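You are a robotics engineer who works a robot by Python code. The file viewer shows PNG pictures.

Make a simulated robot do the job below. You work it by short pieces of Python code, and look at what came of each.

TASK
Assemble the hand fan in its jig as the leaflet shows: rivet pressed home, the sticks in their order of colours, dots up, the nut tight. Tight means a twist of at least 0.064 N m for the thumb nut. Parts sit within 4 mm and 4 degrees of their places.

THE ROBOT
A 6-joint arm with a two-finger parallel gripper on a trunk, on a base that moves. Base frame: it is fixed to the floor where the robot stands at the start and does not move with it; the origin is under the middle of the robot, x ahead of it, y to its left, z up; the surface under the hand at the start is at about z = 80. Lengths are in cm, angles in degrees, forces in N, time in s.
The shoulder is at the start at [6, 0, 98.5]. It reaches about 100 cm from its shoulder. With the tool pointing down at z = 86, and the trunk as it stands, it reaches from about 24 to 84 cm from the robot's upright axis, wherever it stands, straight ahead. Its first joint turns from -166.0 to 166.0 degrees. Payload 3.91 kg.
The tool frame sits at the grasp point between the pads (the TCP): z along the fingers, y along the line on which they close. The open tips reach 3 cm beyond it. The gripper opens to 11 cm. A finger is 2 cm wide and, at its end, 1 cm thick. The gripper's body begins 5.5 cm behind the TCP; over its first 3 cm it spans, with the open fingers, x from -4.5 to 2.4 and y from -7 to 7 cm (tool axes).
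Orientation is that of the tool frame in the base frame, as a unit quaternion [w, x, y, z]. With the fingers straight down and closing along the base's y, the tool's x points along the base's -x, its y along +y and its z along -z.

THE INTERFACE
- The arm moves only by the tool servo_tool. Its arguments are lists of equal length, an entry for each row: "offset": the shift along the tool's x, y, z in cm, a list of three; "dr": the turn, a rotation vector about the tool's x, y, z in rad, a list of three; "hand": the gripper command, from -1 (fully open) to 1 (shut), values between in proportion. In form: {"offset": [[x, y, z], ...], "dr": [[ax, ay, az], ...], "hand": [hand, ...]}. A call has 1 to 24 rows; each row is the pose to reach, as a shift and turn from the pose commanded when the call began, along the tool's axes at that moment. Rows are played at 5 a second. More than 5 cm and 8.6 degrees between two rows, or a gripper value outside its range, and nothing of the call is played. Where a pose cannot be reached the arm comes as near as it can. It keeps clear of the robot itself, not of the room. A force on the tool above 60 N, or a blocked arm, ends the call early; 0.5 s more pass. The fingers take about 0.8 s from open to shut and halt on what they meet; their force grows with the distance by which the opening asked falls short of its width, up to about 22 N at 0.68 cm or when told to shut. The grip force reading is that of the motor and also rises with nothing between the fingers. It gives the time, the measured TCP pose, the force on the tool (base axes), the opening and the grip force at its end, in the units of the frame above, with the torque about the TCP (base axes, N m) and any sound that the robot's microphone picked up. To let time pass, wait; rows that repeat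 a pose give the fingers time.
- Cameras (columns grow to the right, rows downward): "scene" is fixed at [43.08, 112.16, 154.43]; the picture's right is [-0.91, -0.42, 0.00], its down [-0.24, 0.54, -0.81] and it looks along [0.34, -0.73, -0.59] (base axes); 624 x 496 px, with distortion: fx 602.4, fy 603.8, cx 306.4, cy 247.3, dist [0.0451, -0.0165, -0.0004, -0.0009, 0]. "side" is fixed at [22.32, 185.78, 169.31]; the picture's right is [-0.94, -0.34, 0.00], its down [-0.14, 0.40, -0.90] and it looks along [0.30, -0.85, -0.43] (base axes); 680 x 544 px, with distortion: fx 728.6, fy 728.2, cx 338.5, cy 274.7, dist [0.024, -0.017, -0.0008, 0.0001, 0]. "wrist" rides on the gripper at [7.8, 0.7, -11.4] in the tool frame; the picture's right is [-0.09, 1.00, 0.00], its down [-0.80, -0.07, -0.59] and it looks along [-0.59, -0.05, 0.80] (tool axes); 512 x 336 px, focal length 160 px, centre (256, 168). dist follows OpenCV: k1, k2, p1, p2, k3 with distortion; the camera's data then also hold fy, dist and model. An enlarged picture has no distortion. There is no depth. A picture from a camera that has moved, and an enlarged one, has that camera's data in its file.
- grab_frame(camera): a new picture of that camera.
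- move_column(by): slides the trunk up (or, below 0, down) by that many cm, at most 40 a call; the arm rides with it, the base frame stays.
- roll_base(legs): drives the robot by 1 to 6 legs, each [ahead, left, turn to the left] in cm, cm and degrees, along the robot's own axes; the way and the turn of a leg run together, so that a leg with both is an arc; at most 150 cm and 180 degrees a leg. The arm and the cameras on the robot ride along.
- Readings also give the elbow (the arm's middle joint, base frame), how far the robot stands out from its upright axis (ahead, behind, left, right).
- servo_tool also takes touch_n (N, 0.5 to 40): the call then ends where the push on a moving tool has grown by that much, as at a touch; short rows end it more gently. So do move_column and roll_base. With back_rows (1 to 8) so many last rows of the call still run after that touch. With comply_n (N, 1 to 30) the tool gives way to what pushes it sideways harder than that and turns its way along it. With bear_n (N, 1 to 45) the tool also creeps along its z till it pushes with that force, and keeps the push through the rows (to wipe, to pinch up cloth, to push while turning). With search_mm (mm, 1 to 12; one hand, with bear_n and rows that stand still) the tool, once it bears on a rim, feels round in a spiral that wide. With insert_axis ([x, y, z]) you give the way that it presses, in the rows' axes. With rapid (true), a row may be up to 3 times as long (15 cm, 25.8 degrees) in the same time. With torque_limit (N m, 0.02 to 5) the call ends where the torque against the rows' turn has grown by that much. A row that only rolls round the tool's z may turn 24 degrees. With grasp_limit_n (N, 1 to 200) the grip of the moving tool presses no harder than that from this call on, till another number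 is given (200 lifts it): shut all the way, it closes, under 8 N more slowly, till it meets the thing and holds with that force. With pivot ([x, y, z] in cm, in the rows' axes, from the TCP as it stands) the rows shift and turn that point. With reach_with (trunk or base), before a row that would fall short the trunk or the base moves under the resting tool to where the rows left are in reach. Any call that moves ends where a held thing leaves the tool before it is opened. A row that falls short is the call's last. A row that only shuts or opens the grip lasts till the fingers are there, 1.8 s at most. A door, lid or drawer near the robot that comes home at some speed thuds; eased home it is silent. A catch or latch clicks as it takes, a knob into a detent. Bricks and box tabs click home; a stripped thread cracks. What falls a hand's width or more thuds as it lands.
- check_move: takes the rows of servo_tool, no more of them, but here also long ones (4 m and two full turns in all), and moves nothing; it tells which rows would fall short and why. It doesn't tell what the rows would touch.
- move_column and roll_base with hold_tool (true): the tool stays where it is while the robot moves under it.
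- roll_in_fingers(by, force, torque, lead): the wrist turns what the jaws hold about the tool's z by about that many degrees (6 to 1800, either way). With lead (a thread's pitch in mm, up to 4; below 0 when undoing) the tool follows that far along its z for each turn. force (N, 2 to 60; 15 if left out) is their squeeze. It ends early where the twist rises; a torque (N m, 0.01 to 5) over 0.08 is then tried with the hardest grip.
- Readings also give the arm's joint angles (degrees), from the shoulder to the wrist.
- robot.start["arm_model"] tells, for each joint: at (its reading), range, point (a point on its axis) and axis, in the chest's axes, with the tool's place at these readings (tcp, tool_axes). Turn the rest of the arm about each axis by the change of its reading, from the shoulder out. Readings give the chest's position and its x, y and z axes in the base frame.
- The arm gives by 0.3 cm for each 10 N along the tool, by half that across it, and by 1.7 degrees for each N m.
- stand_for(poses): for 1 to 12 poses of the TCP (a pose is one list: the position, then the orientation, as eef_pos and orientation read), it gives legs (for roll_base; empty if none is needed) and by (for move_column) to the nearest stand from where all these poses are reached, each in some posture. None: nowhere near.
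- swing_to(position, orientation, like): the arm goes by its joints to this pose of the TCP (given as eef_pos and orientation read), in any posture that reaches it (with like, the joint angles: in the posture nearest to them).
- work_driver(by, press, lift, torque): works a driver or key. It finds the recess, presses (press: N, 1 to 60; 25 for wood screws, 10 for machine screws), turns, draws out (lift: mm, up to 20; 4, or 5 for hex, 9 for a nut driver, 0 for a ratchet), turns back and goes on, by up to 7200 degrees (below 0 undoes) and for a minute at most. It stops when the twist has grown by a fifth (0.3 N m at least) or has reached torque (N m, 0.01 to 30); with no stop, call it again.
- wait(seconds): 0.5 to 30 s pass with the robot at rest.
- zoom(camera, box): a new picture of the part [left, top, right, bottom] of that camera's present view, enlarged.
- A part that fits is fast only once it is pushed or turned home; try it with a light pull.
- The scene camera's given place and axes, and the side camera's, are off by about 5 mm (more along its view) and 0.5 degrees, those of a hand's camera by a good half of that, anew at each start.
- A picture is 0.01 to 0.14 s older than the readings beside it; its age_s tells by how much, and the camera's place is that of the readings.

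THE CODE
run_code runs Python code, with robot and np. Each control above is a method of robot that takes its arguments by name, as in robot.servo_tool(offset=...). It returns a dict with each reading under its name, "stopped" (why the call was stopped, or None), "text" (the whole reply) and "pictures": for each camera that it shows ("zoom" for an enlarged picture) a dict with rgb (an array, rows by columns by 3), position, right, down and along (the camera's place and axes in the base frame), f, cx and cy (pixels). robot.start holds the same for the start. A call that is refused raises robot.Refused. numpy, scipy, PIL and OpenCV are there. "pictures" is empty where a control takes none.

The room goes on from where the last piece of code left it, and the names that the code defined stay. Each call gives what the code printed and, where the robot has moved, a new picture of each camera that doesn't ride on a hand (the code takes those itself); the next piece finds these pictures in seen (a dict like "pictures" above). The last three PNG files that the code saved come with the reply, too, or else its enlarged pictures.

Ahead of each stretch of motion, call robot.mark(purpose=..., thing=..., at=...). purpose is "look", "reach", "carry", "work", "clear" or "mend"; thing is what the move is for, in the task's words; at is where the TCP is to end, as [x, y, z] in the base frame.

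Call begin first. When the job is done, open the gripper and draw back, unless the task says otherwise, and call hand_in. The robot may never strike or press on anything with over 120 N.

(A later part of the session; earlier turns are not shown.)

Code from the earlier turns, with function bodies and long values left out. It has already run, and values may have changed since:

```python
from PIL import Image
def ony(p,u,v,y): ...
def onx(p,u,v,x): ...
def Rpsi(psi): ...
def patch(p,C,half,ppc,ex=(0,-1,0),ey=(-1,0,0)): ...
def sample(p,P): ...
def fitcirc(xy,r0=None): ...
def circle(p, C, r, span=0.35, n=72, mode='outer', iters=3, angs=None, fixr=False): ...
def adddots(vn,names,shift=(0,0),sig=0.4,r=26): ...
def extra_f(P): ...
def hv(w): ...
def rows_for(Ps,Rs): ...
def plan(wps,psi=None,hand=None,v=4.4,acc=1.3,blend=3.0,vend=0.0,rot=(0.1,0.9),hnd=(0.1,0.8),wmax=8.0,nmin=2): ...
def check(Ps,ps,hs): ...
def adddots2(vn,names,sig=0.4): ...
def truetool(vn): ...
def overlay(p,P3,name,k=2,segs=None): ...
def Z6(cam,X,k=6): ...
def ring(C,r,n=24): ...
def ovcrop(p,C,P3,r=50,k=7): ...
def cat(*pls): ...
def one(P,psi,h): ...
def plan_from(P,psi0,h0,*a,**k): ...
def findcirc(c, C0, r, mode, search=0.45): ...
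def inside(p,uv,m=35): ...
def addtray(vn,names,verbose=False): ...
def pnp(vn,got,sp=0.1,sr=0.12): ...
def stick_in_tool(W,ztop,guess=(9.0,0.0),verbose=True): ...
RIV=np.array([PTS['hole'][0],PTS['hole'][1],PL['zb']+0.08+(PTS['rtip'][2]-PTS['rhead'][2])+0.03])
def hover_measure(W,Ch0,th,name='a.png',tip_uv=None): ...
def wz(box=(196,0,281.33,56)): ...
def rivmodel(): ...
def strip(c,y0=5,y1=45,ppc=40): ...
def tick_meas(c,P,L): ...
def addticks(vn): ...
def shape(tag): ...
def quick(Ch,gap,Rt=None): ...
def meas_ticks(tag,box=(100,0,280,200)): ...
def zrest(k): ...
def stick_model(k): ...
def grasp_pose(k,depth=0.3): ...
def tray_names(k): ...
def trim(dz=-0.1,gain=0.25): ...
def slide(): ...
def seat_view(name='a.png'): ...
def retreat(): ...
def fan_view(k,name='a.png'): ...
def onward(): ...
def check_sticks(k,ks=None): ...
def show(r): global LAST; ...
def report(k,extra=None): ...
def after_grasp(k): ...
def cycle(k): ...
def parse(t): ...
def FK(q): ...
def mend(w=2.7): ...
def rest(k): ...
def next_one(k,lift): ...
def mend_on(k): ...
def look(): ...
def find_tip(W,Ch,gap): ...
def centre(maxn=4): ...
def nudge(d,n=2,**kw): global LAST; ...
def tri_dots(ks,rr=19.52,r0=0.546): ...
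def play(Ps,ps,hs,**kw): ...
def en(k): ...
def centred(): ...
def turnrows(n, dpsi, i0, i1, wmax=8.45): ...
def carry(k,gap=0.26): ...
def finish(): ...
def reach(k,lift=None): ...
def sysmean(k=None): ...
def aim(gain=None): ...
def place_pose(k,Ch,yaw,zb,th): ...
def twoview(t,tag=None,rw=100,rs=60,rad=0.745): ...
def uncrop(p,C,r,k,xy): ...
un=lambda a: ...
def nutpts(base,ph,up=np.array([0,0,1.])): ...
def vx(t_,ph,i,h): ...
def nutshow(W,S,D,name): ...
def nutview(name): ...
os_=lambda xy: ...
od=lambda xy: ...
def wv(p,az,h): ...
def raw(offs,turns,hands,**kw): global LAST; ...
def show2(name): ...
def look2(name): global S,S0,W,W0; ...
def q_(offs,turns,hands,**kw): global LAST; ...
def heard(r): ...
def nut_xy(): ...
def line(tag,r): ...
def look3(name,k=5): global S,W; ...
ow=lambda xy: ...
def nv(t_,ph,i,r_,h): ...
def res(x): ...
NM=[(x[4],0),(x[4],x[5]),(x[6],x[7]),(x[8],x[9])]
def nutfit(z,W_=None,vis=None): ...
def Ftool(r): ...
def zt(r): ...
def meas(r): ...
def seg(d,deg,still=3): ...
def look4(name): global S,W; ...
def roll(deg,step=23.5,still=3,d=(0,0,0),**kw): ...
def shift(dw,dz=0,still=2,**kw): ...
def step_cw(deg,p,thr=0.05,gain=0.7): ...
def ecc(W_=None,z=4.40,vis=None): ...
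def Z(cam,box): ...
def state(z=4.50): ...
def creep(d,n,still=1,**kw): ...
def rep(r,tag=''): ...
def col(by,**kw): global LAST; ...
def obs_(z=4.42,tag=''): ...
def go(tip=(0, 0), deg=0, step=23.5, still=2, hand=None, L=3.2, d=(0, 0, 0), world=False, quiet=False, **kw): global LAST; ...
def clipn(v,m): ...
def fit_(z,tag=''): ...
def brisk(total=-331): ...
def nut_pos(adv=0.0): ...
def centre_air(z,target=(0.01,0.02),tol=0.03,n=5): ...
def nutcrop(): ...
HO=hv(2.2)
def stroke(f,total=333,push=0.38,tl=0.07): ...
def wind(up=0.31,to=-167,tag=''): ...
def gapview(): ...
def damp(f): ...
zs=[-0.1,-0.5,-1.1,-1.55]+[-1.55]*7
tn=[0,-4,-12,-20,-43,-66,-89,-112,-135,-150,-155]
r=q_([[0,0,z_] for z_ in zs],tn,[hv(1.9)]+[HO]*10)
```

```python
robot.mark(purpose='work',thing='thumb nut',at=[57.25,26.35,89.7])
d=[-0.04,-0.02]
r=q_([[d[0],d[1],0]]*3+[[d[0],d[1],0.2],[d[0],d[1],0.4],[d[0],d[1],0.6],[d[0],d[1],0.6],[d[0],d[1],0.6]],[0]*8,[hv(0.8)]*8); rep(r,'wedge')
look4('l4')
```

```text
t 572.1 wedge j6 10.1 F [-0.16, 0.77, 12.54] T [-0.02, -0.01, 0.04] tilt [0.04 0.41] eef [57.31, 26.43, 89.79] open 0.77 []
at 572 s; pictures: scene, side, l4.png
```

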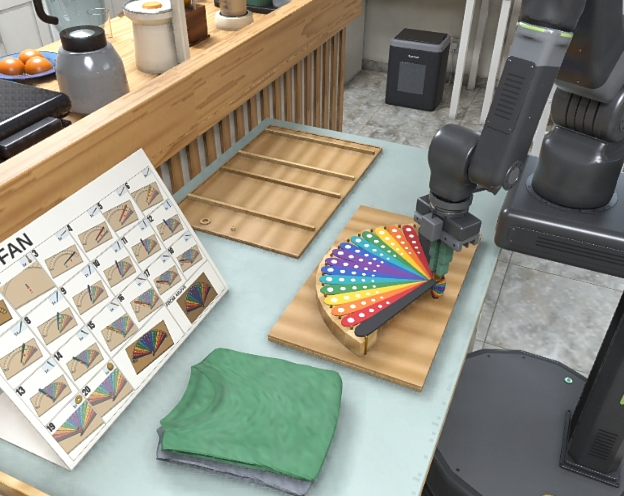

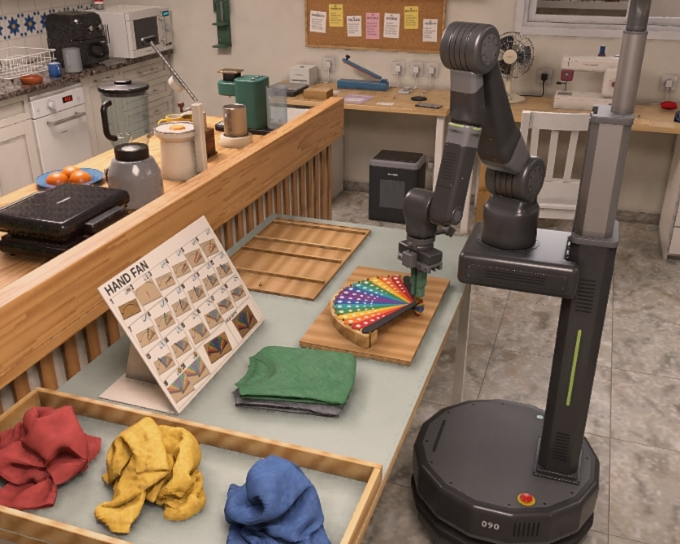

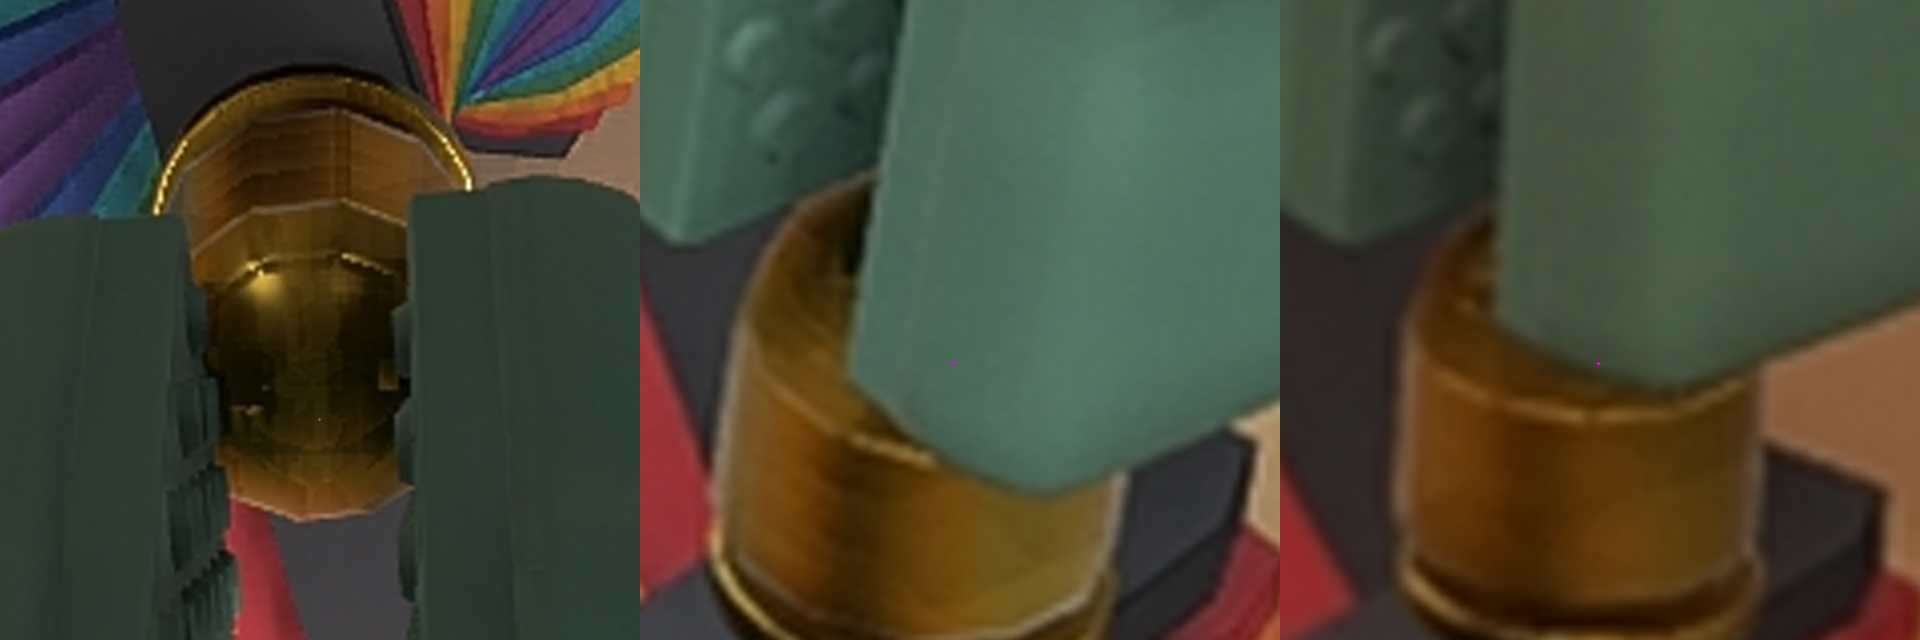

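```python
r=q_([[0,0,0.25],[0,0,0.5],[0,0,0.5],[0,0,0.5],[0,0,0.5]],[0]*5,[hv(0.8)]*5); rep(r,'wedge'); print(r['grip_force'])
look4('l4')
```

```text
t 573.2 wedge j6 10.5 F [0.38, -0.21, 26.01] T [0.01, -0.06, 0.02] tilt [0.19 0.36] eef [57.28, 26.42, 89.63] open 0.81 [] 
1.9
at 573 s; pictures: scene, side, l4.png
```

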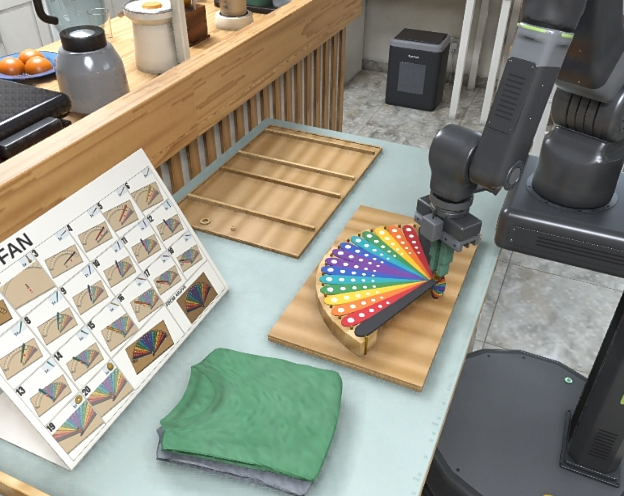

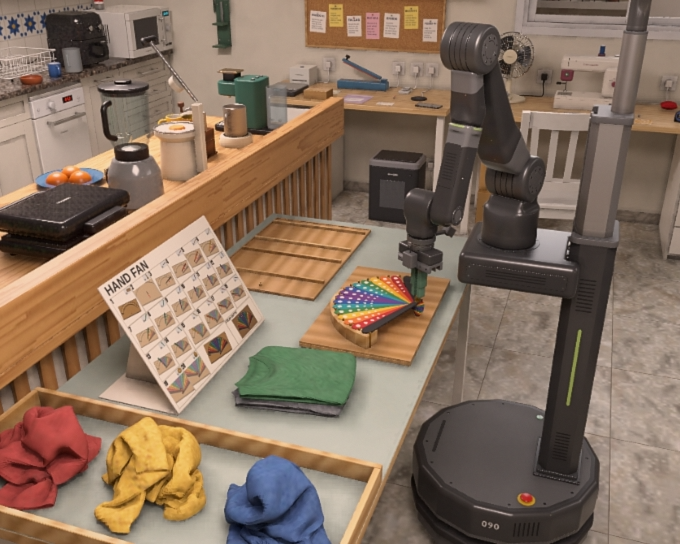

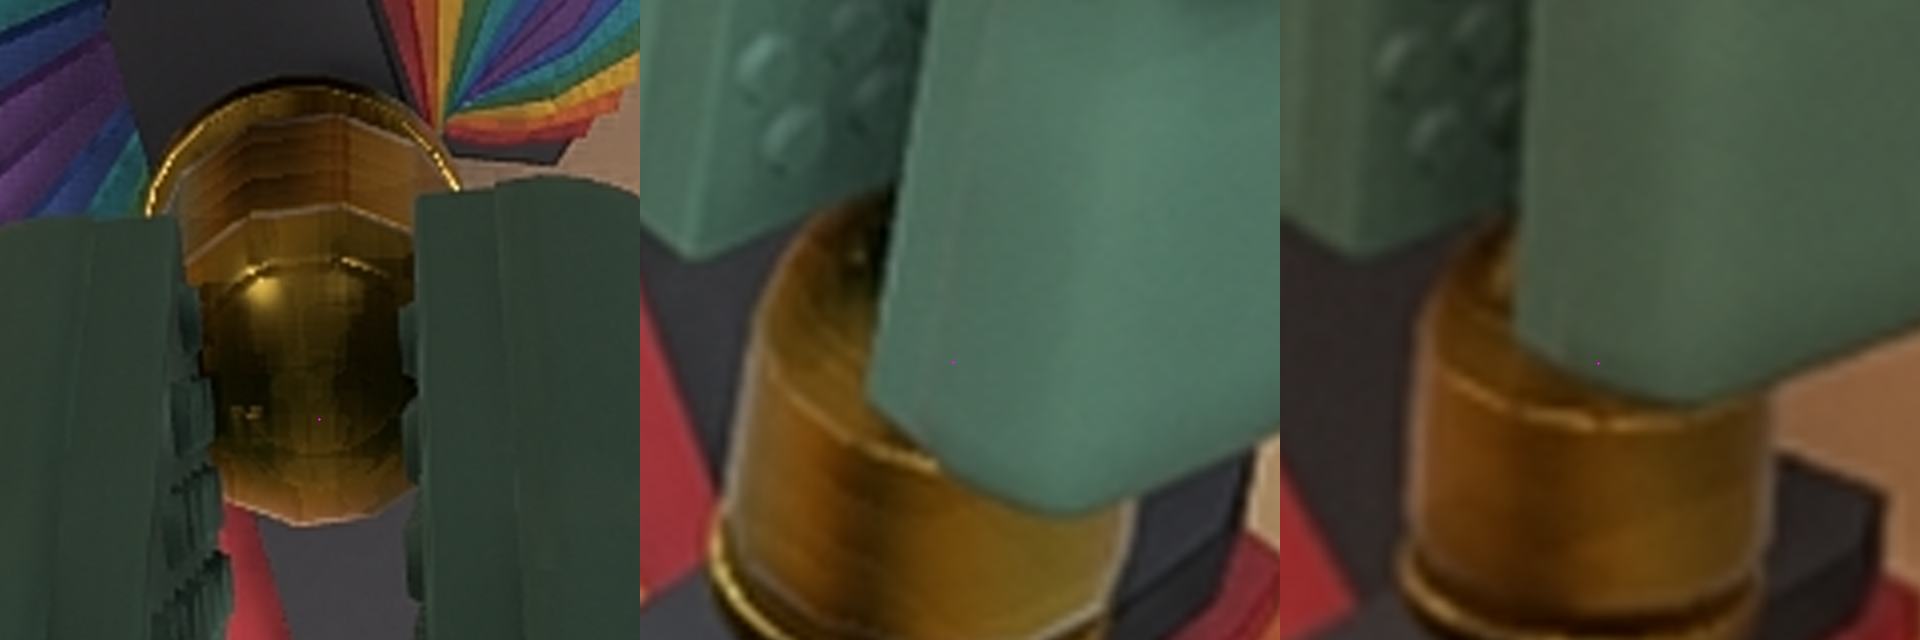

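```python
r=q_([[0,0,0.15],[0,0,0.3],[0,0,0.3],[0,0,0.3],[0,0,0.3]],[0]*5,[hv(0.48)]*5); rep(r,'wedge'); print(r['grip_force'])
look4('l4a')
F=np.array(r.get('mean force',r['force']))
if 28<F[2]<45 and r['opening']<1.0 and np.hypot(*F[:2])<4:
    tn=list(np.arange(1,13)*4.0)
    r=q_([[0,0,0]]*len(tn),tn,[hv(0.48)]*len(tn),torque_limit=0.095); rep(r,'tighten'); print(r['text'])
    look4('l4b')
```

```text
t 574.3 wedge j6 9.5 F [-0.4, 0.16, 5.2] T [0.05, -0.01, 0.02] tilt [0.04 0.41] eef [57.39, 26.38, 88.8] open 1.44 [] 
21.2
at 574 s; pictures: scene, side, l4a.png
```

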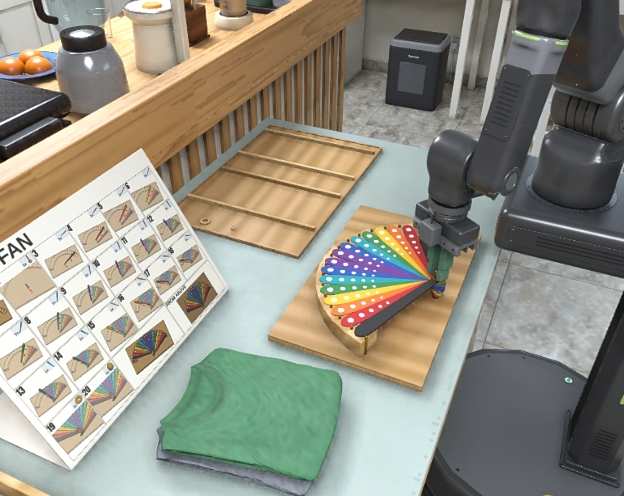

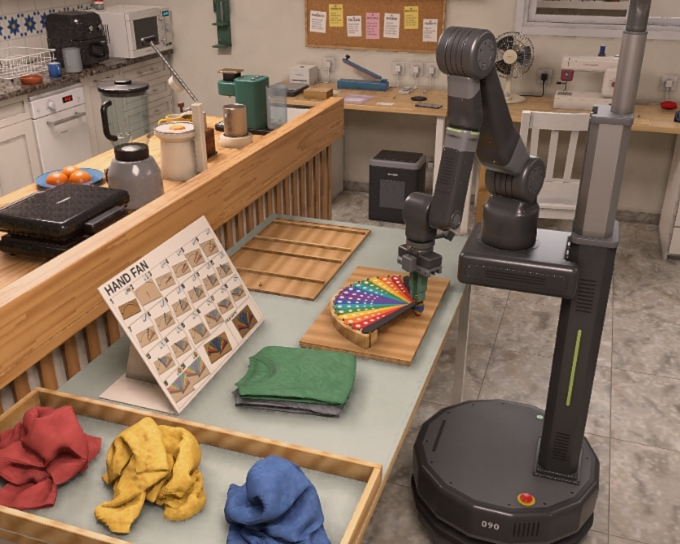

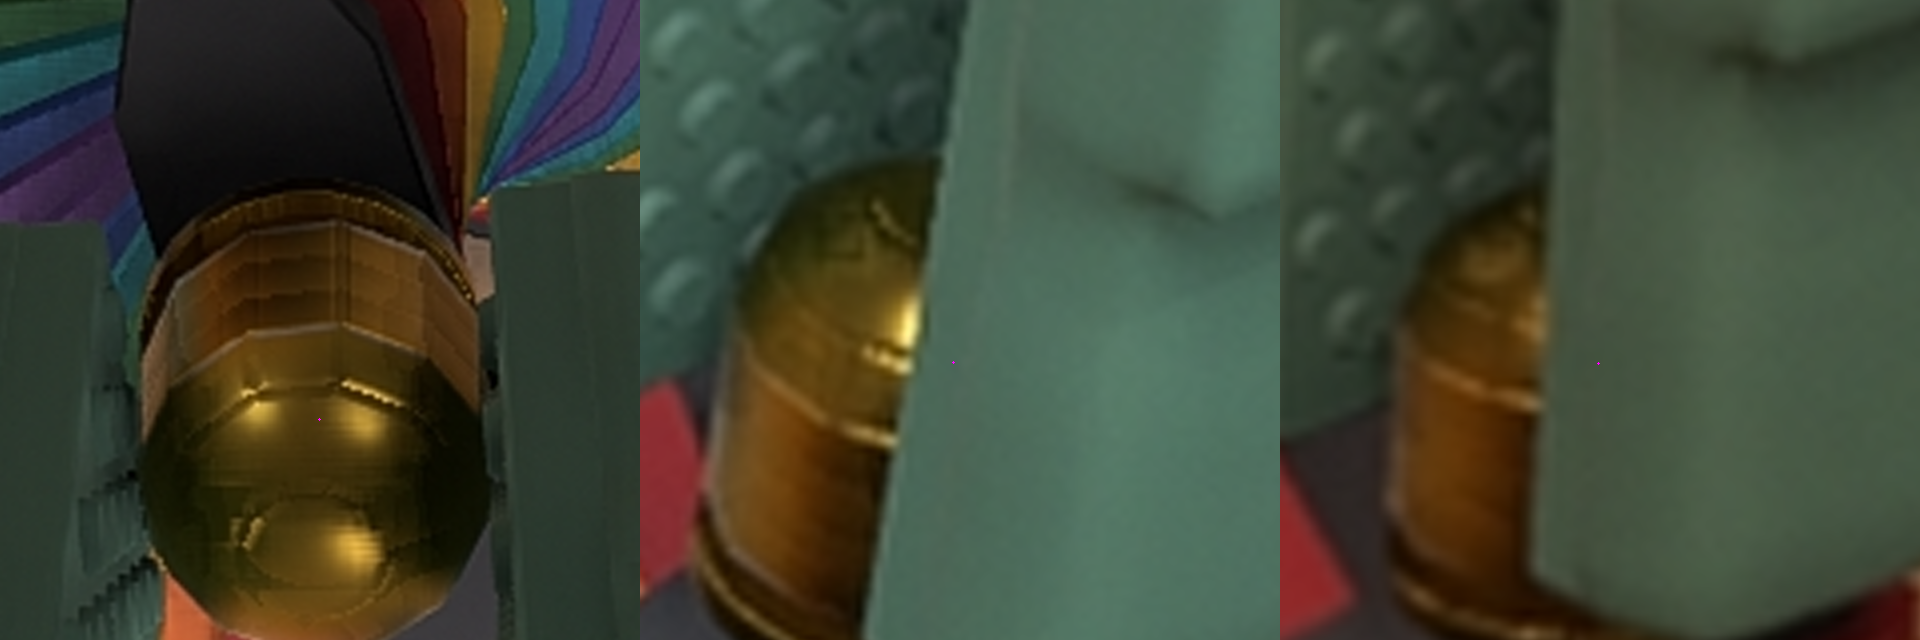

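```python
robot.mark(purpose='mend',thing='thumb nut',at=[57.27,26.39,89.95])
r=q_([[0,0,-0.15]]*3+[[0,0,-0.7],[0,0,-1.3],[0,0,-1.3],[0,0,-1.3]],[0]*7,[hv(2.1)]*7); rep(r,'up')
f=fit_(r['eef_pos'][2]-85.40)
p=nut_pos(0.28); print(p)
look4('l4')
```

```text
t 576.0 up j6 9.7 F [0.11, -0.09, 0.18] T [0.02, -0.02, 0.0] tilt [0.04 0.41] eef [57.35, 26.27, 89.93] open 2.09 [] 
    fit [-0.022  0.028 10.588  0.134] 
[ 0.128 -0.065]
at 576 s; pictures: scene, side, l4.png
```

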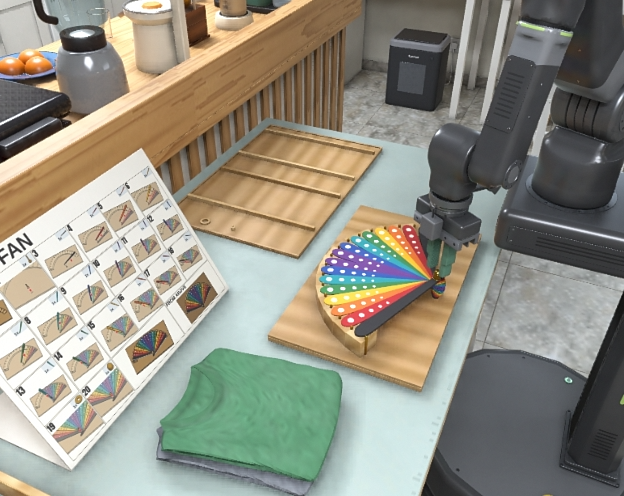

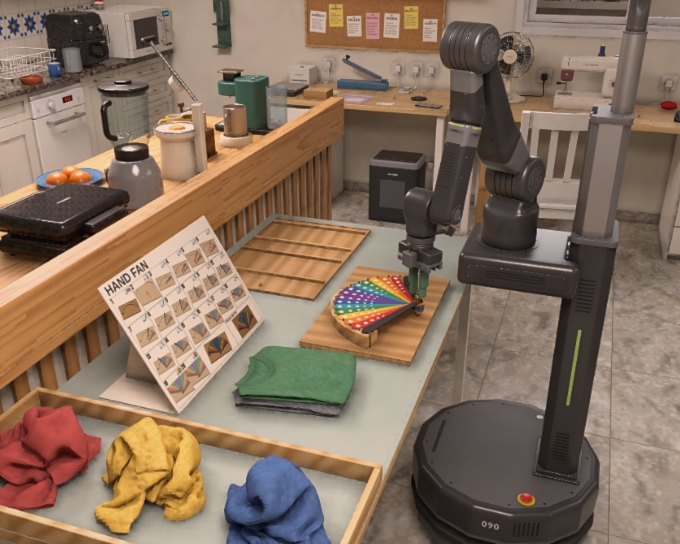

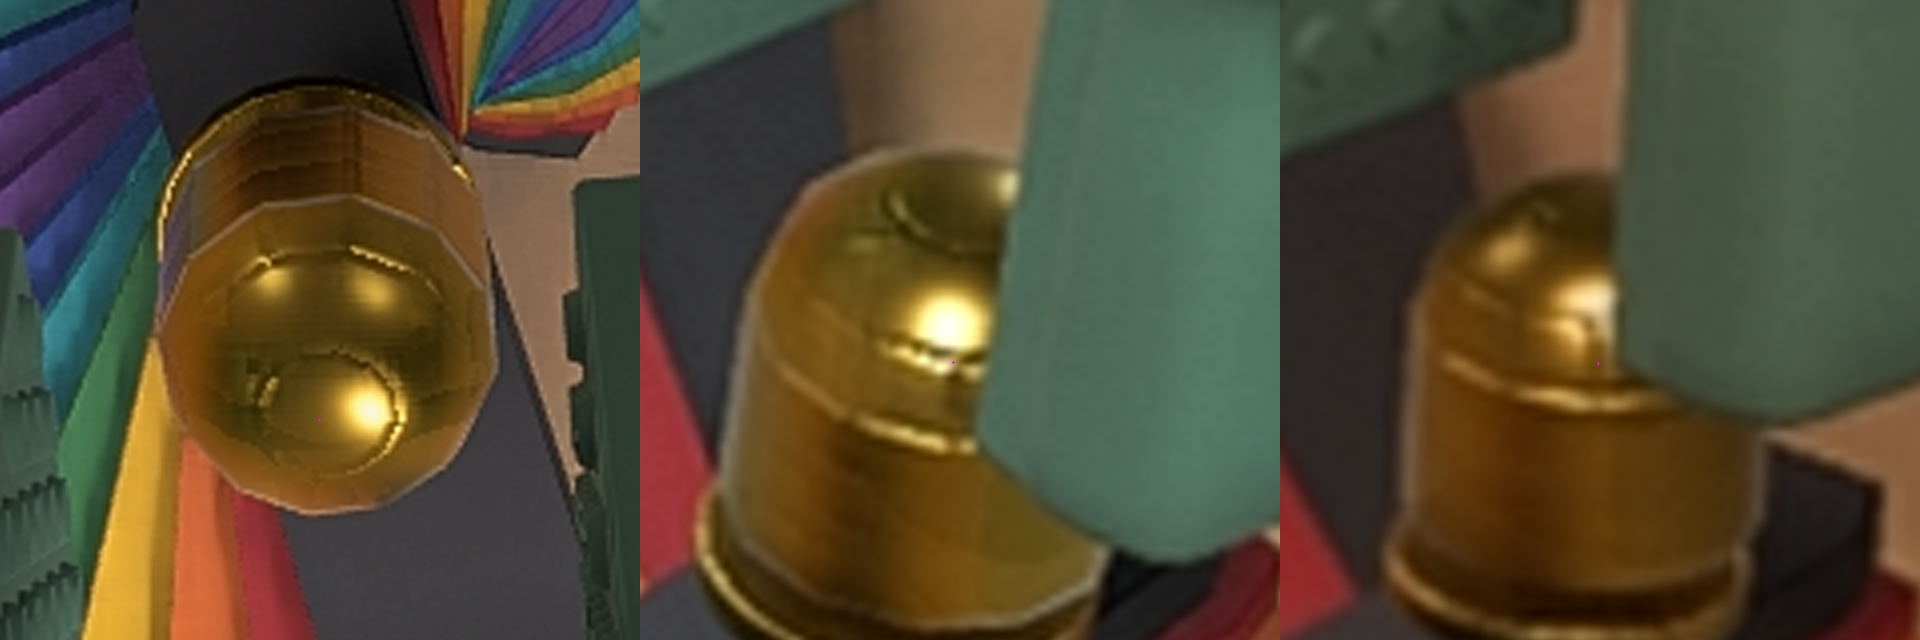

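```python
robot.mark(purpose='work',thing='thumb nut',at=[57.28,26.36,89.6])
d=[-0.03,0.04]
r=q_([[d[0],d[1],0]]*3+[[d[0],d[1],0.3],[d[0],d[1],0.6],[d[0],d[1],0.85],[d[0],d[1],0.85],[d[0],d[1],0.85]],[0]*8,[hv(1.0)]*8); rep(r,'wedge'); print(r['grip_force'])
look4('l4a')
F=np.array(r.get('mean force',r['force']))
if 10<F[2]<28 and r['opening']<1.15:
    r=q_([[0,0,0]]*4,[0]*4,[hv(0.5)]*4); rep(r,'squeeze'); print(r['grip_force'])
    look4('l4b')
```

```text
t 578.0 wedge j6 9.9 F [0.13, 0.23, 18.3] T [-0.02, 0.0, 0.02] tilt [0.14 0.47] eef [57.23, 26.42, 89.62] open 1.06 [] 
1.6
t 583.8 squeeze j6 10.3 F [0.29, -0.19, 18.7] T [0.0, 0.01, 0.0] tilt [0.24 0.52] eef [57.18, 26.4, 89.6] open 1.05 [] 
12.6
at 584 s; pictures: scene, side, l4a.png, l4b.png
```

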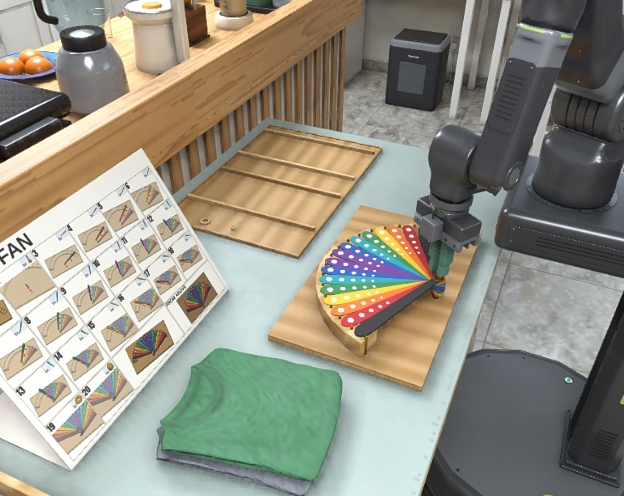

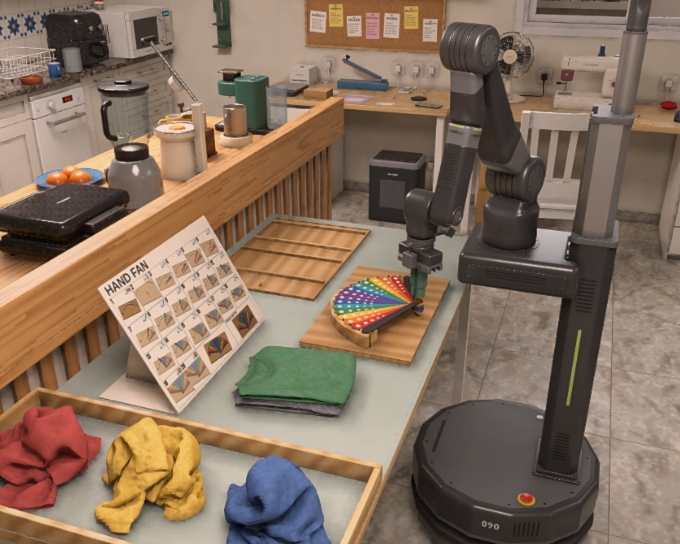

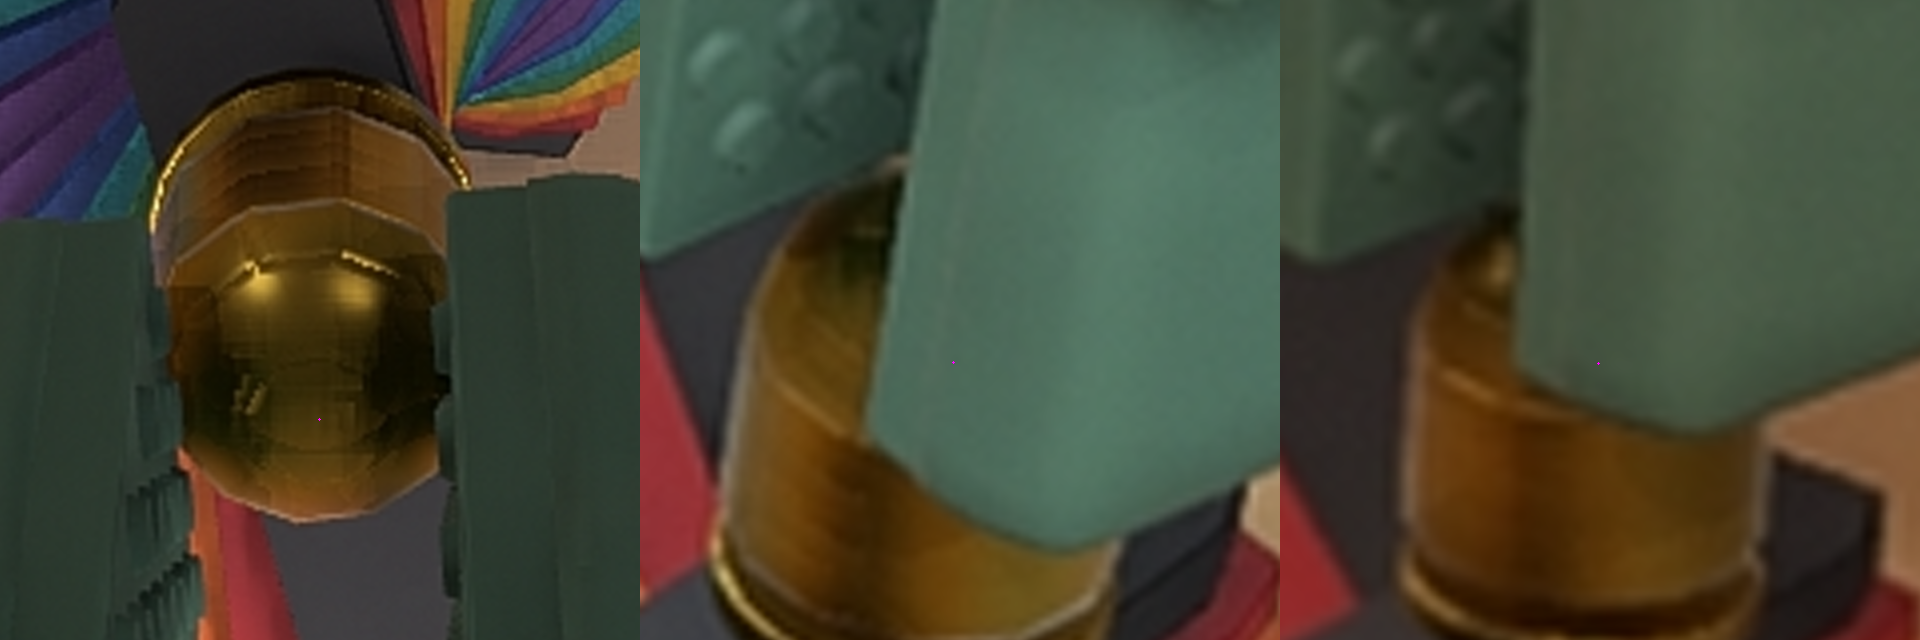

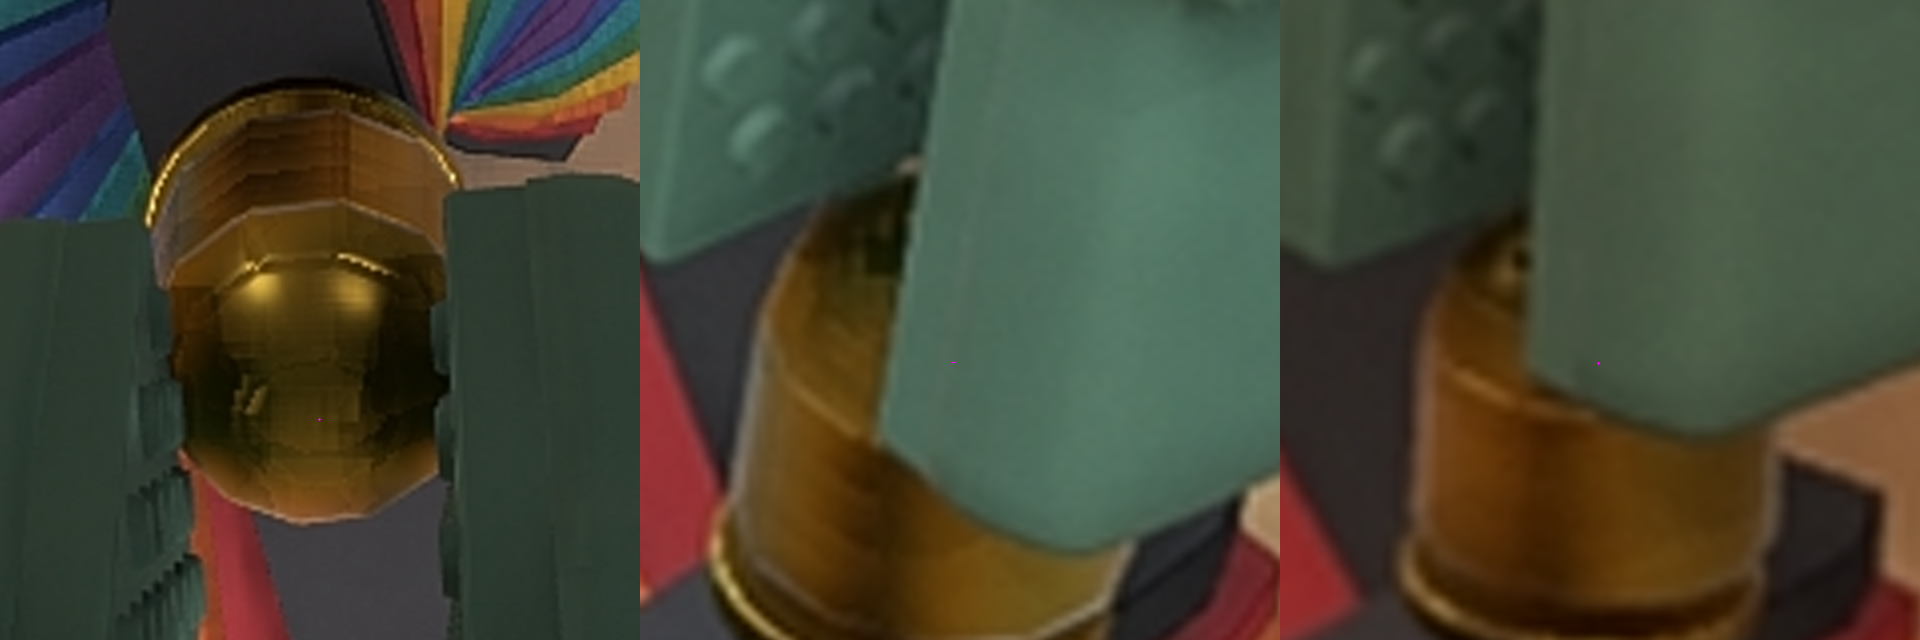

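```python
r=q_([[0,0,0.15],[0,0,0.3],[0,0,0.4],[0,0,0.4],[0,0,0.4]],[0]*5,[1]*5); rep(r,'press'); print(r['grip_force'])
F=np.array(r.get('mean force',r['force']))
if 24<F[2]<45 and r['opening']<1.2 and np.hypot(*F[:2])<4:
    tn=list(np.arange(1,13)*4.0)
    r=q_([[0,0,0]]*len(tn),tn,[1]*len(tn),torque_limit=0.095); rep(r,'tighten'); print(r['text'])
look4('l4b')
```

```text
t 584.9 press j6 10.7 F [0.38, -0.15, 28.25] T [0.01, -0.03, -0.01] tilt [0.23 0.78] eef [57.18, 26.41, 89.58] open 1.01 [] 
22.0
t 587.8 tighten j6 37.0 F [-0.2, -0.7, 8.4] T [0.0, 0.0, -0.01] tilt [0.43 0.59] eef [57.22, 26.32, 89.87] open 0.0 [] stopped in row 8: the torque grew by the amount asked; the commanded pose is now the measured one
time_s: 587.8
eef_pos: [57.22, 26.32, 89.87]
orientation: [0.005, -0.264, 0.964, 0.004]
force: [-0.2, -0.7, 8.4]
ft_torque: [0.0, 0.0, -0.01]
opening: 0.0
grip_force: 14.9
joint angles: [-67.5, 43.2, 0.0, 120.9, -0.2, 15.0, 37.0]
elbow: [49.36, 23.88, 146.35]
joints allow a turn about the tool's z of: [130.0, -210.0]
trunk travel left (down, up): [-53.2, 0.8]
robot x, y, heading: [33.52, 0.11, -0.0]
stands out: [28.8, 28.0, 34.1, 28.0]
chest position: [33.35, 0.1, 111.7]
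chest axes: [[1.0, 0.0001, 0.0001], [-0.0001, 1.0, -0.001], [-0.0001, 0.001, 1.0]]
stopped in row 8: the torque grew by the amount asked; the commanded pose is now the measured one
at 588 s; pictures: scene, side, l4b.png
```

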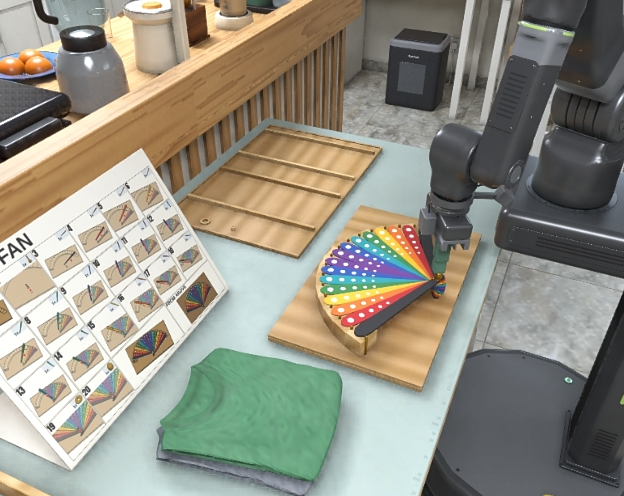

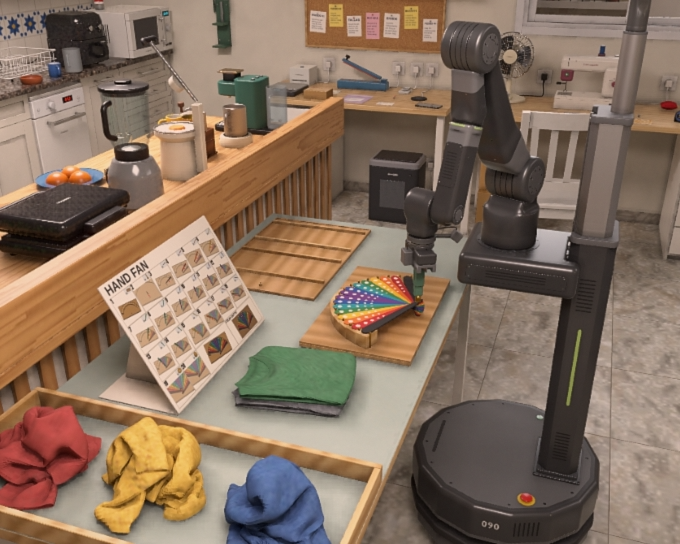

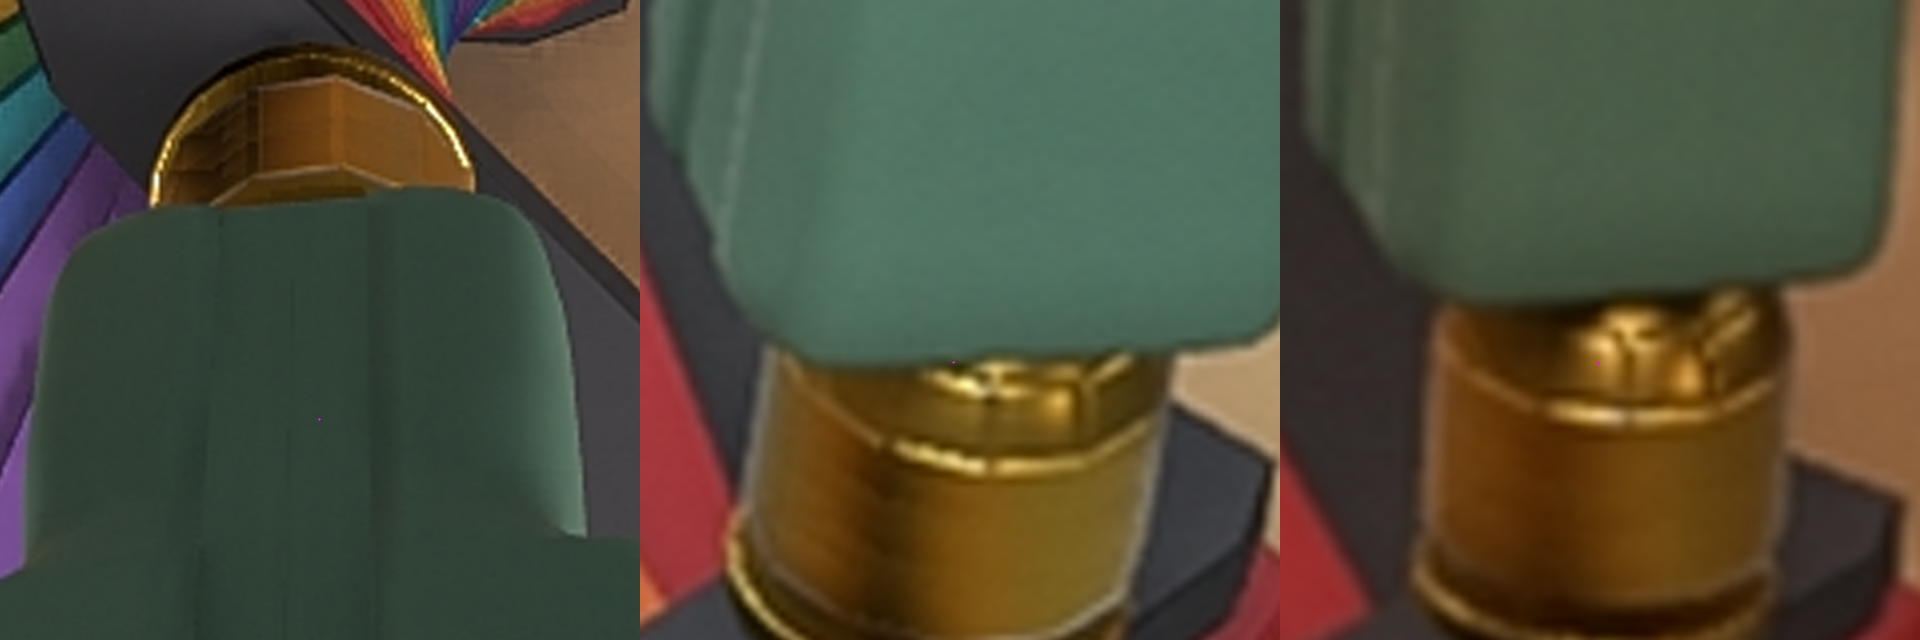

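```python
robot.mark(purpose='work',thing='thumb nut',at=[57.25,26.35,89.97])
r=q_([[0,0,-0.25],[0,0,-0.38]]+[[0,0,-0.38]]*4,[0]*6,[1,1]+[hv(2.1)]*4); rep(r,'up')
f=fit_(r['eef_pos'][2]-85.40)
p=nut_pos(0.28); print(p)
look4('l4'); Image.fromarray(gapview()).save('gap.png')
```

```text
t 589.4 up j6 37.0 F [0.05, 0.2, 0.24] T [-0.01, -0.02, 0.01] tilt [0.43 0.59] eef [57.43, 26.49, 89.92] open 2.11 [] 
    fit [ 0.224 -0.016 12.267  0.125] 
[-0.008  0.306]
at 589 s; pictures: scene, side, l4.png, gap.png
```

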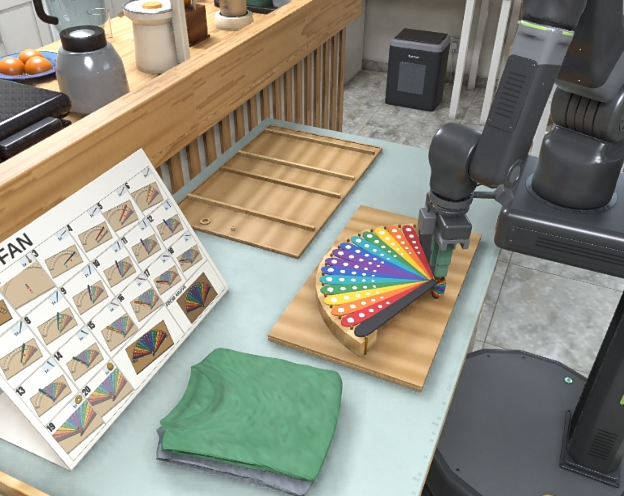

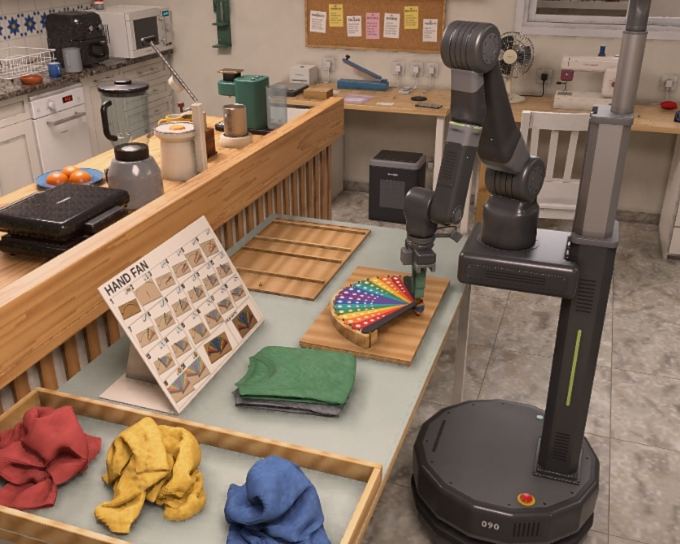

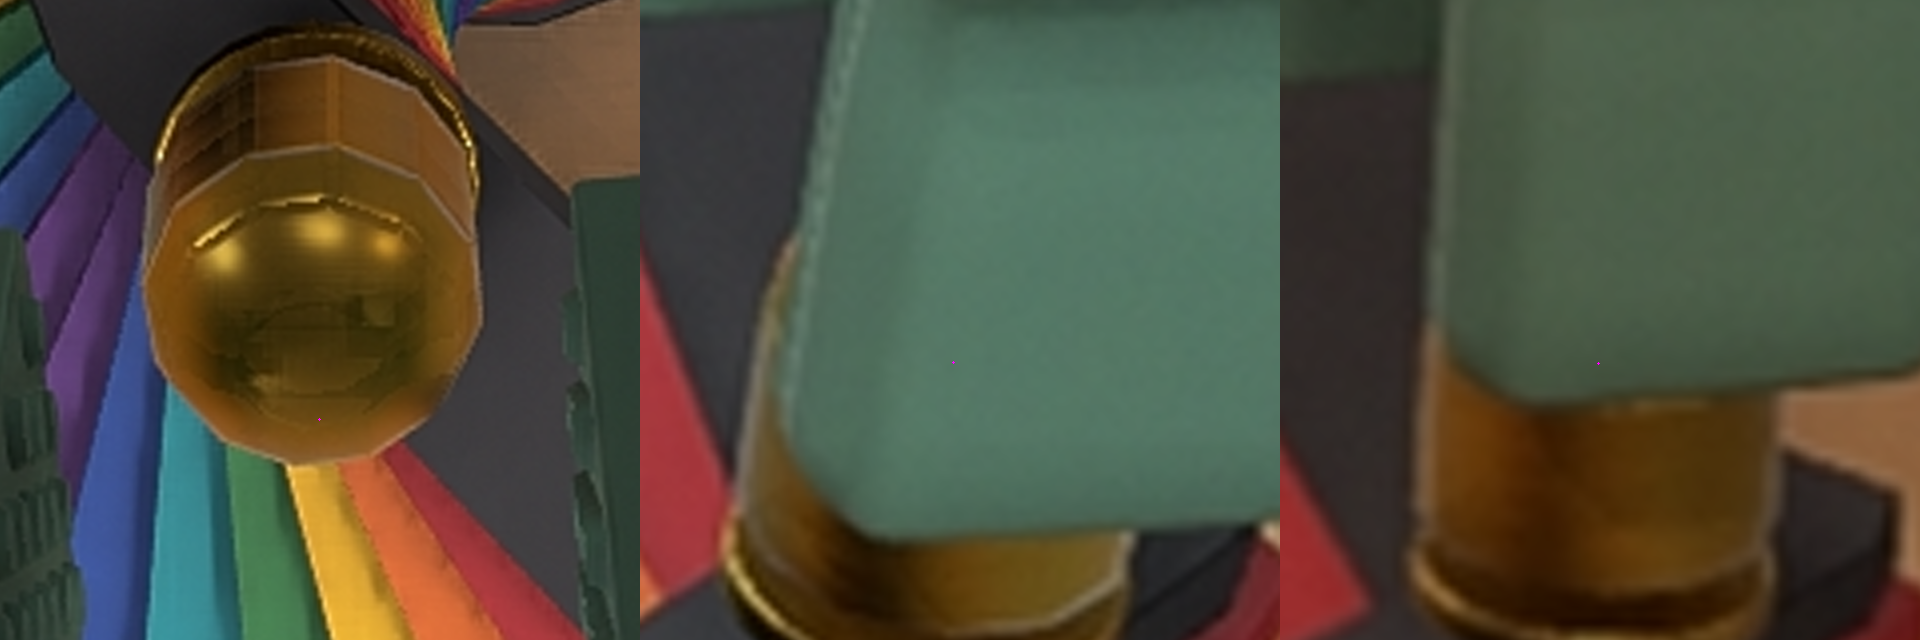

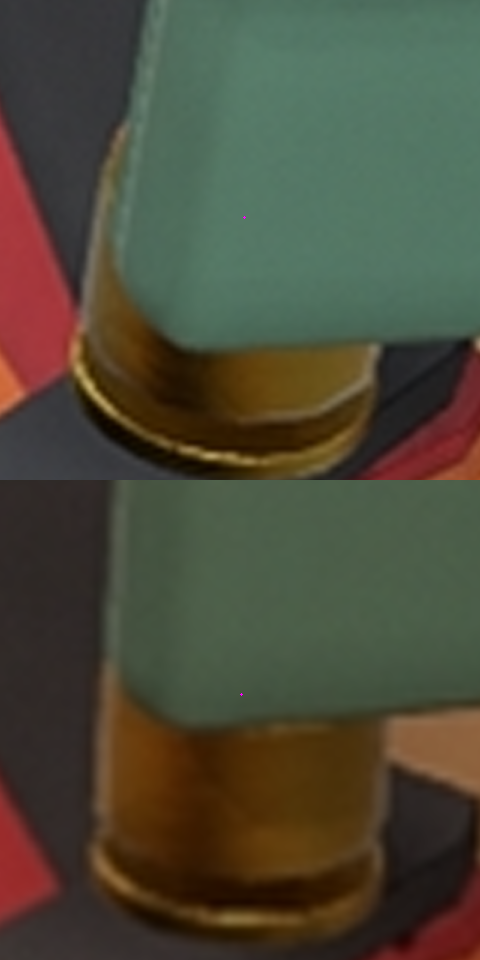

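```python
d=[0.2,0.01]
r=q_([[d[0],d[1],0]]*3+[[d[0],d[1],0.3],[d[0],d[1],0.6],[d[0],d[1],0.85],[d[0],d[1],0.85],[d[0],d[1],0.85]],[0]*8,[hv(1.0)]*8); rep(r,'wedge'); print(r['grip_force'])
F=np.array(r.get('mean force',r['force']))
if 10<F[2]<28 and r['opening']<1.15:
    r=q_([[0,0,0]]*3+[[0,0,0.2],[0,0,0.42],[0,0,0.42],[0,0,0.42]],[0]*7,[hv(0.45)]*7); rep(r,'squeeze'); print(r['grip_force'])
look4('l4a'); print(ecc(z=r['eef_pos'][2]-85.35))
```

```text
t 591.1 wedge j6 37.5 F [0.33, 0.06, 15.37] T [-0.02, 0.0, 0.0] tilt [0.51 0.73] eef [57.25, 26.45, 89.76] open 1.07 [] 
1.2
t 597.5 squeeze j6 38.4 F [1.12, -0.3, 28.08] T [-0.04, -0.09, -0.01] tilt [0.7  0.91] eef [57.2, 26.46, 89.72] open 1.03 [] 
12.4
[0.133 0.002 9.175 0.158]
at 598 s; pictures: scene, side, l4a.png
```

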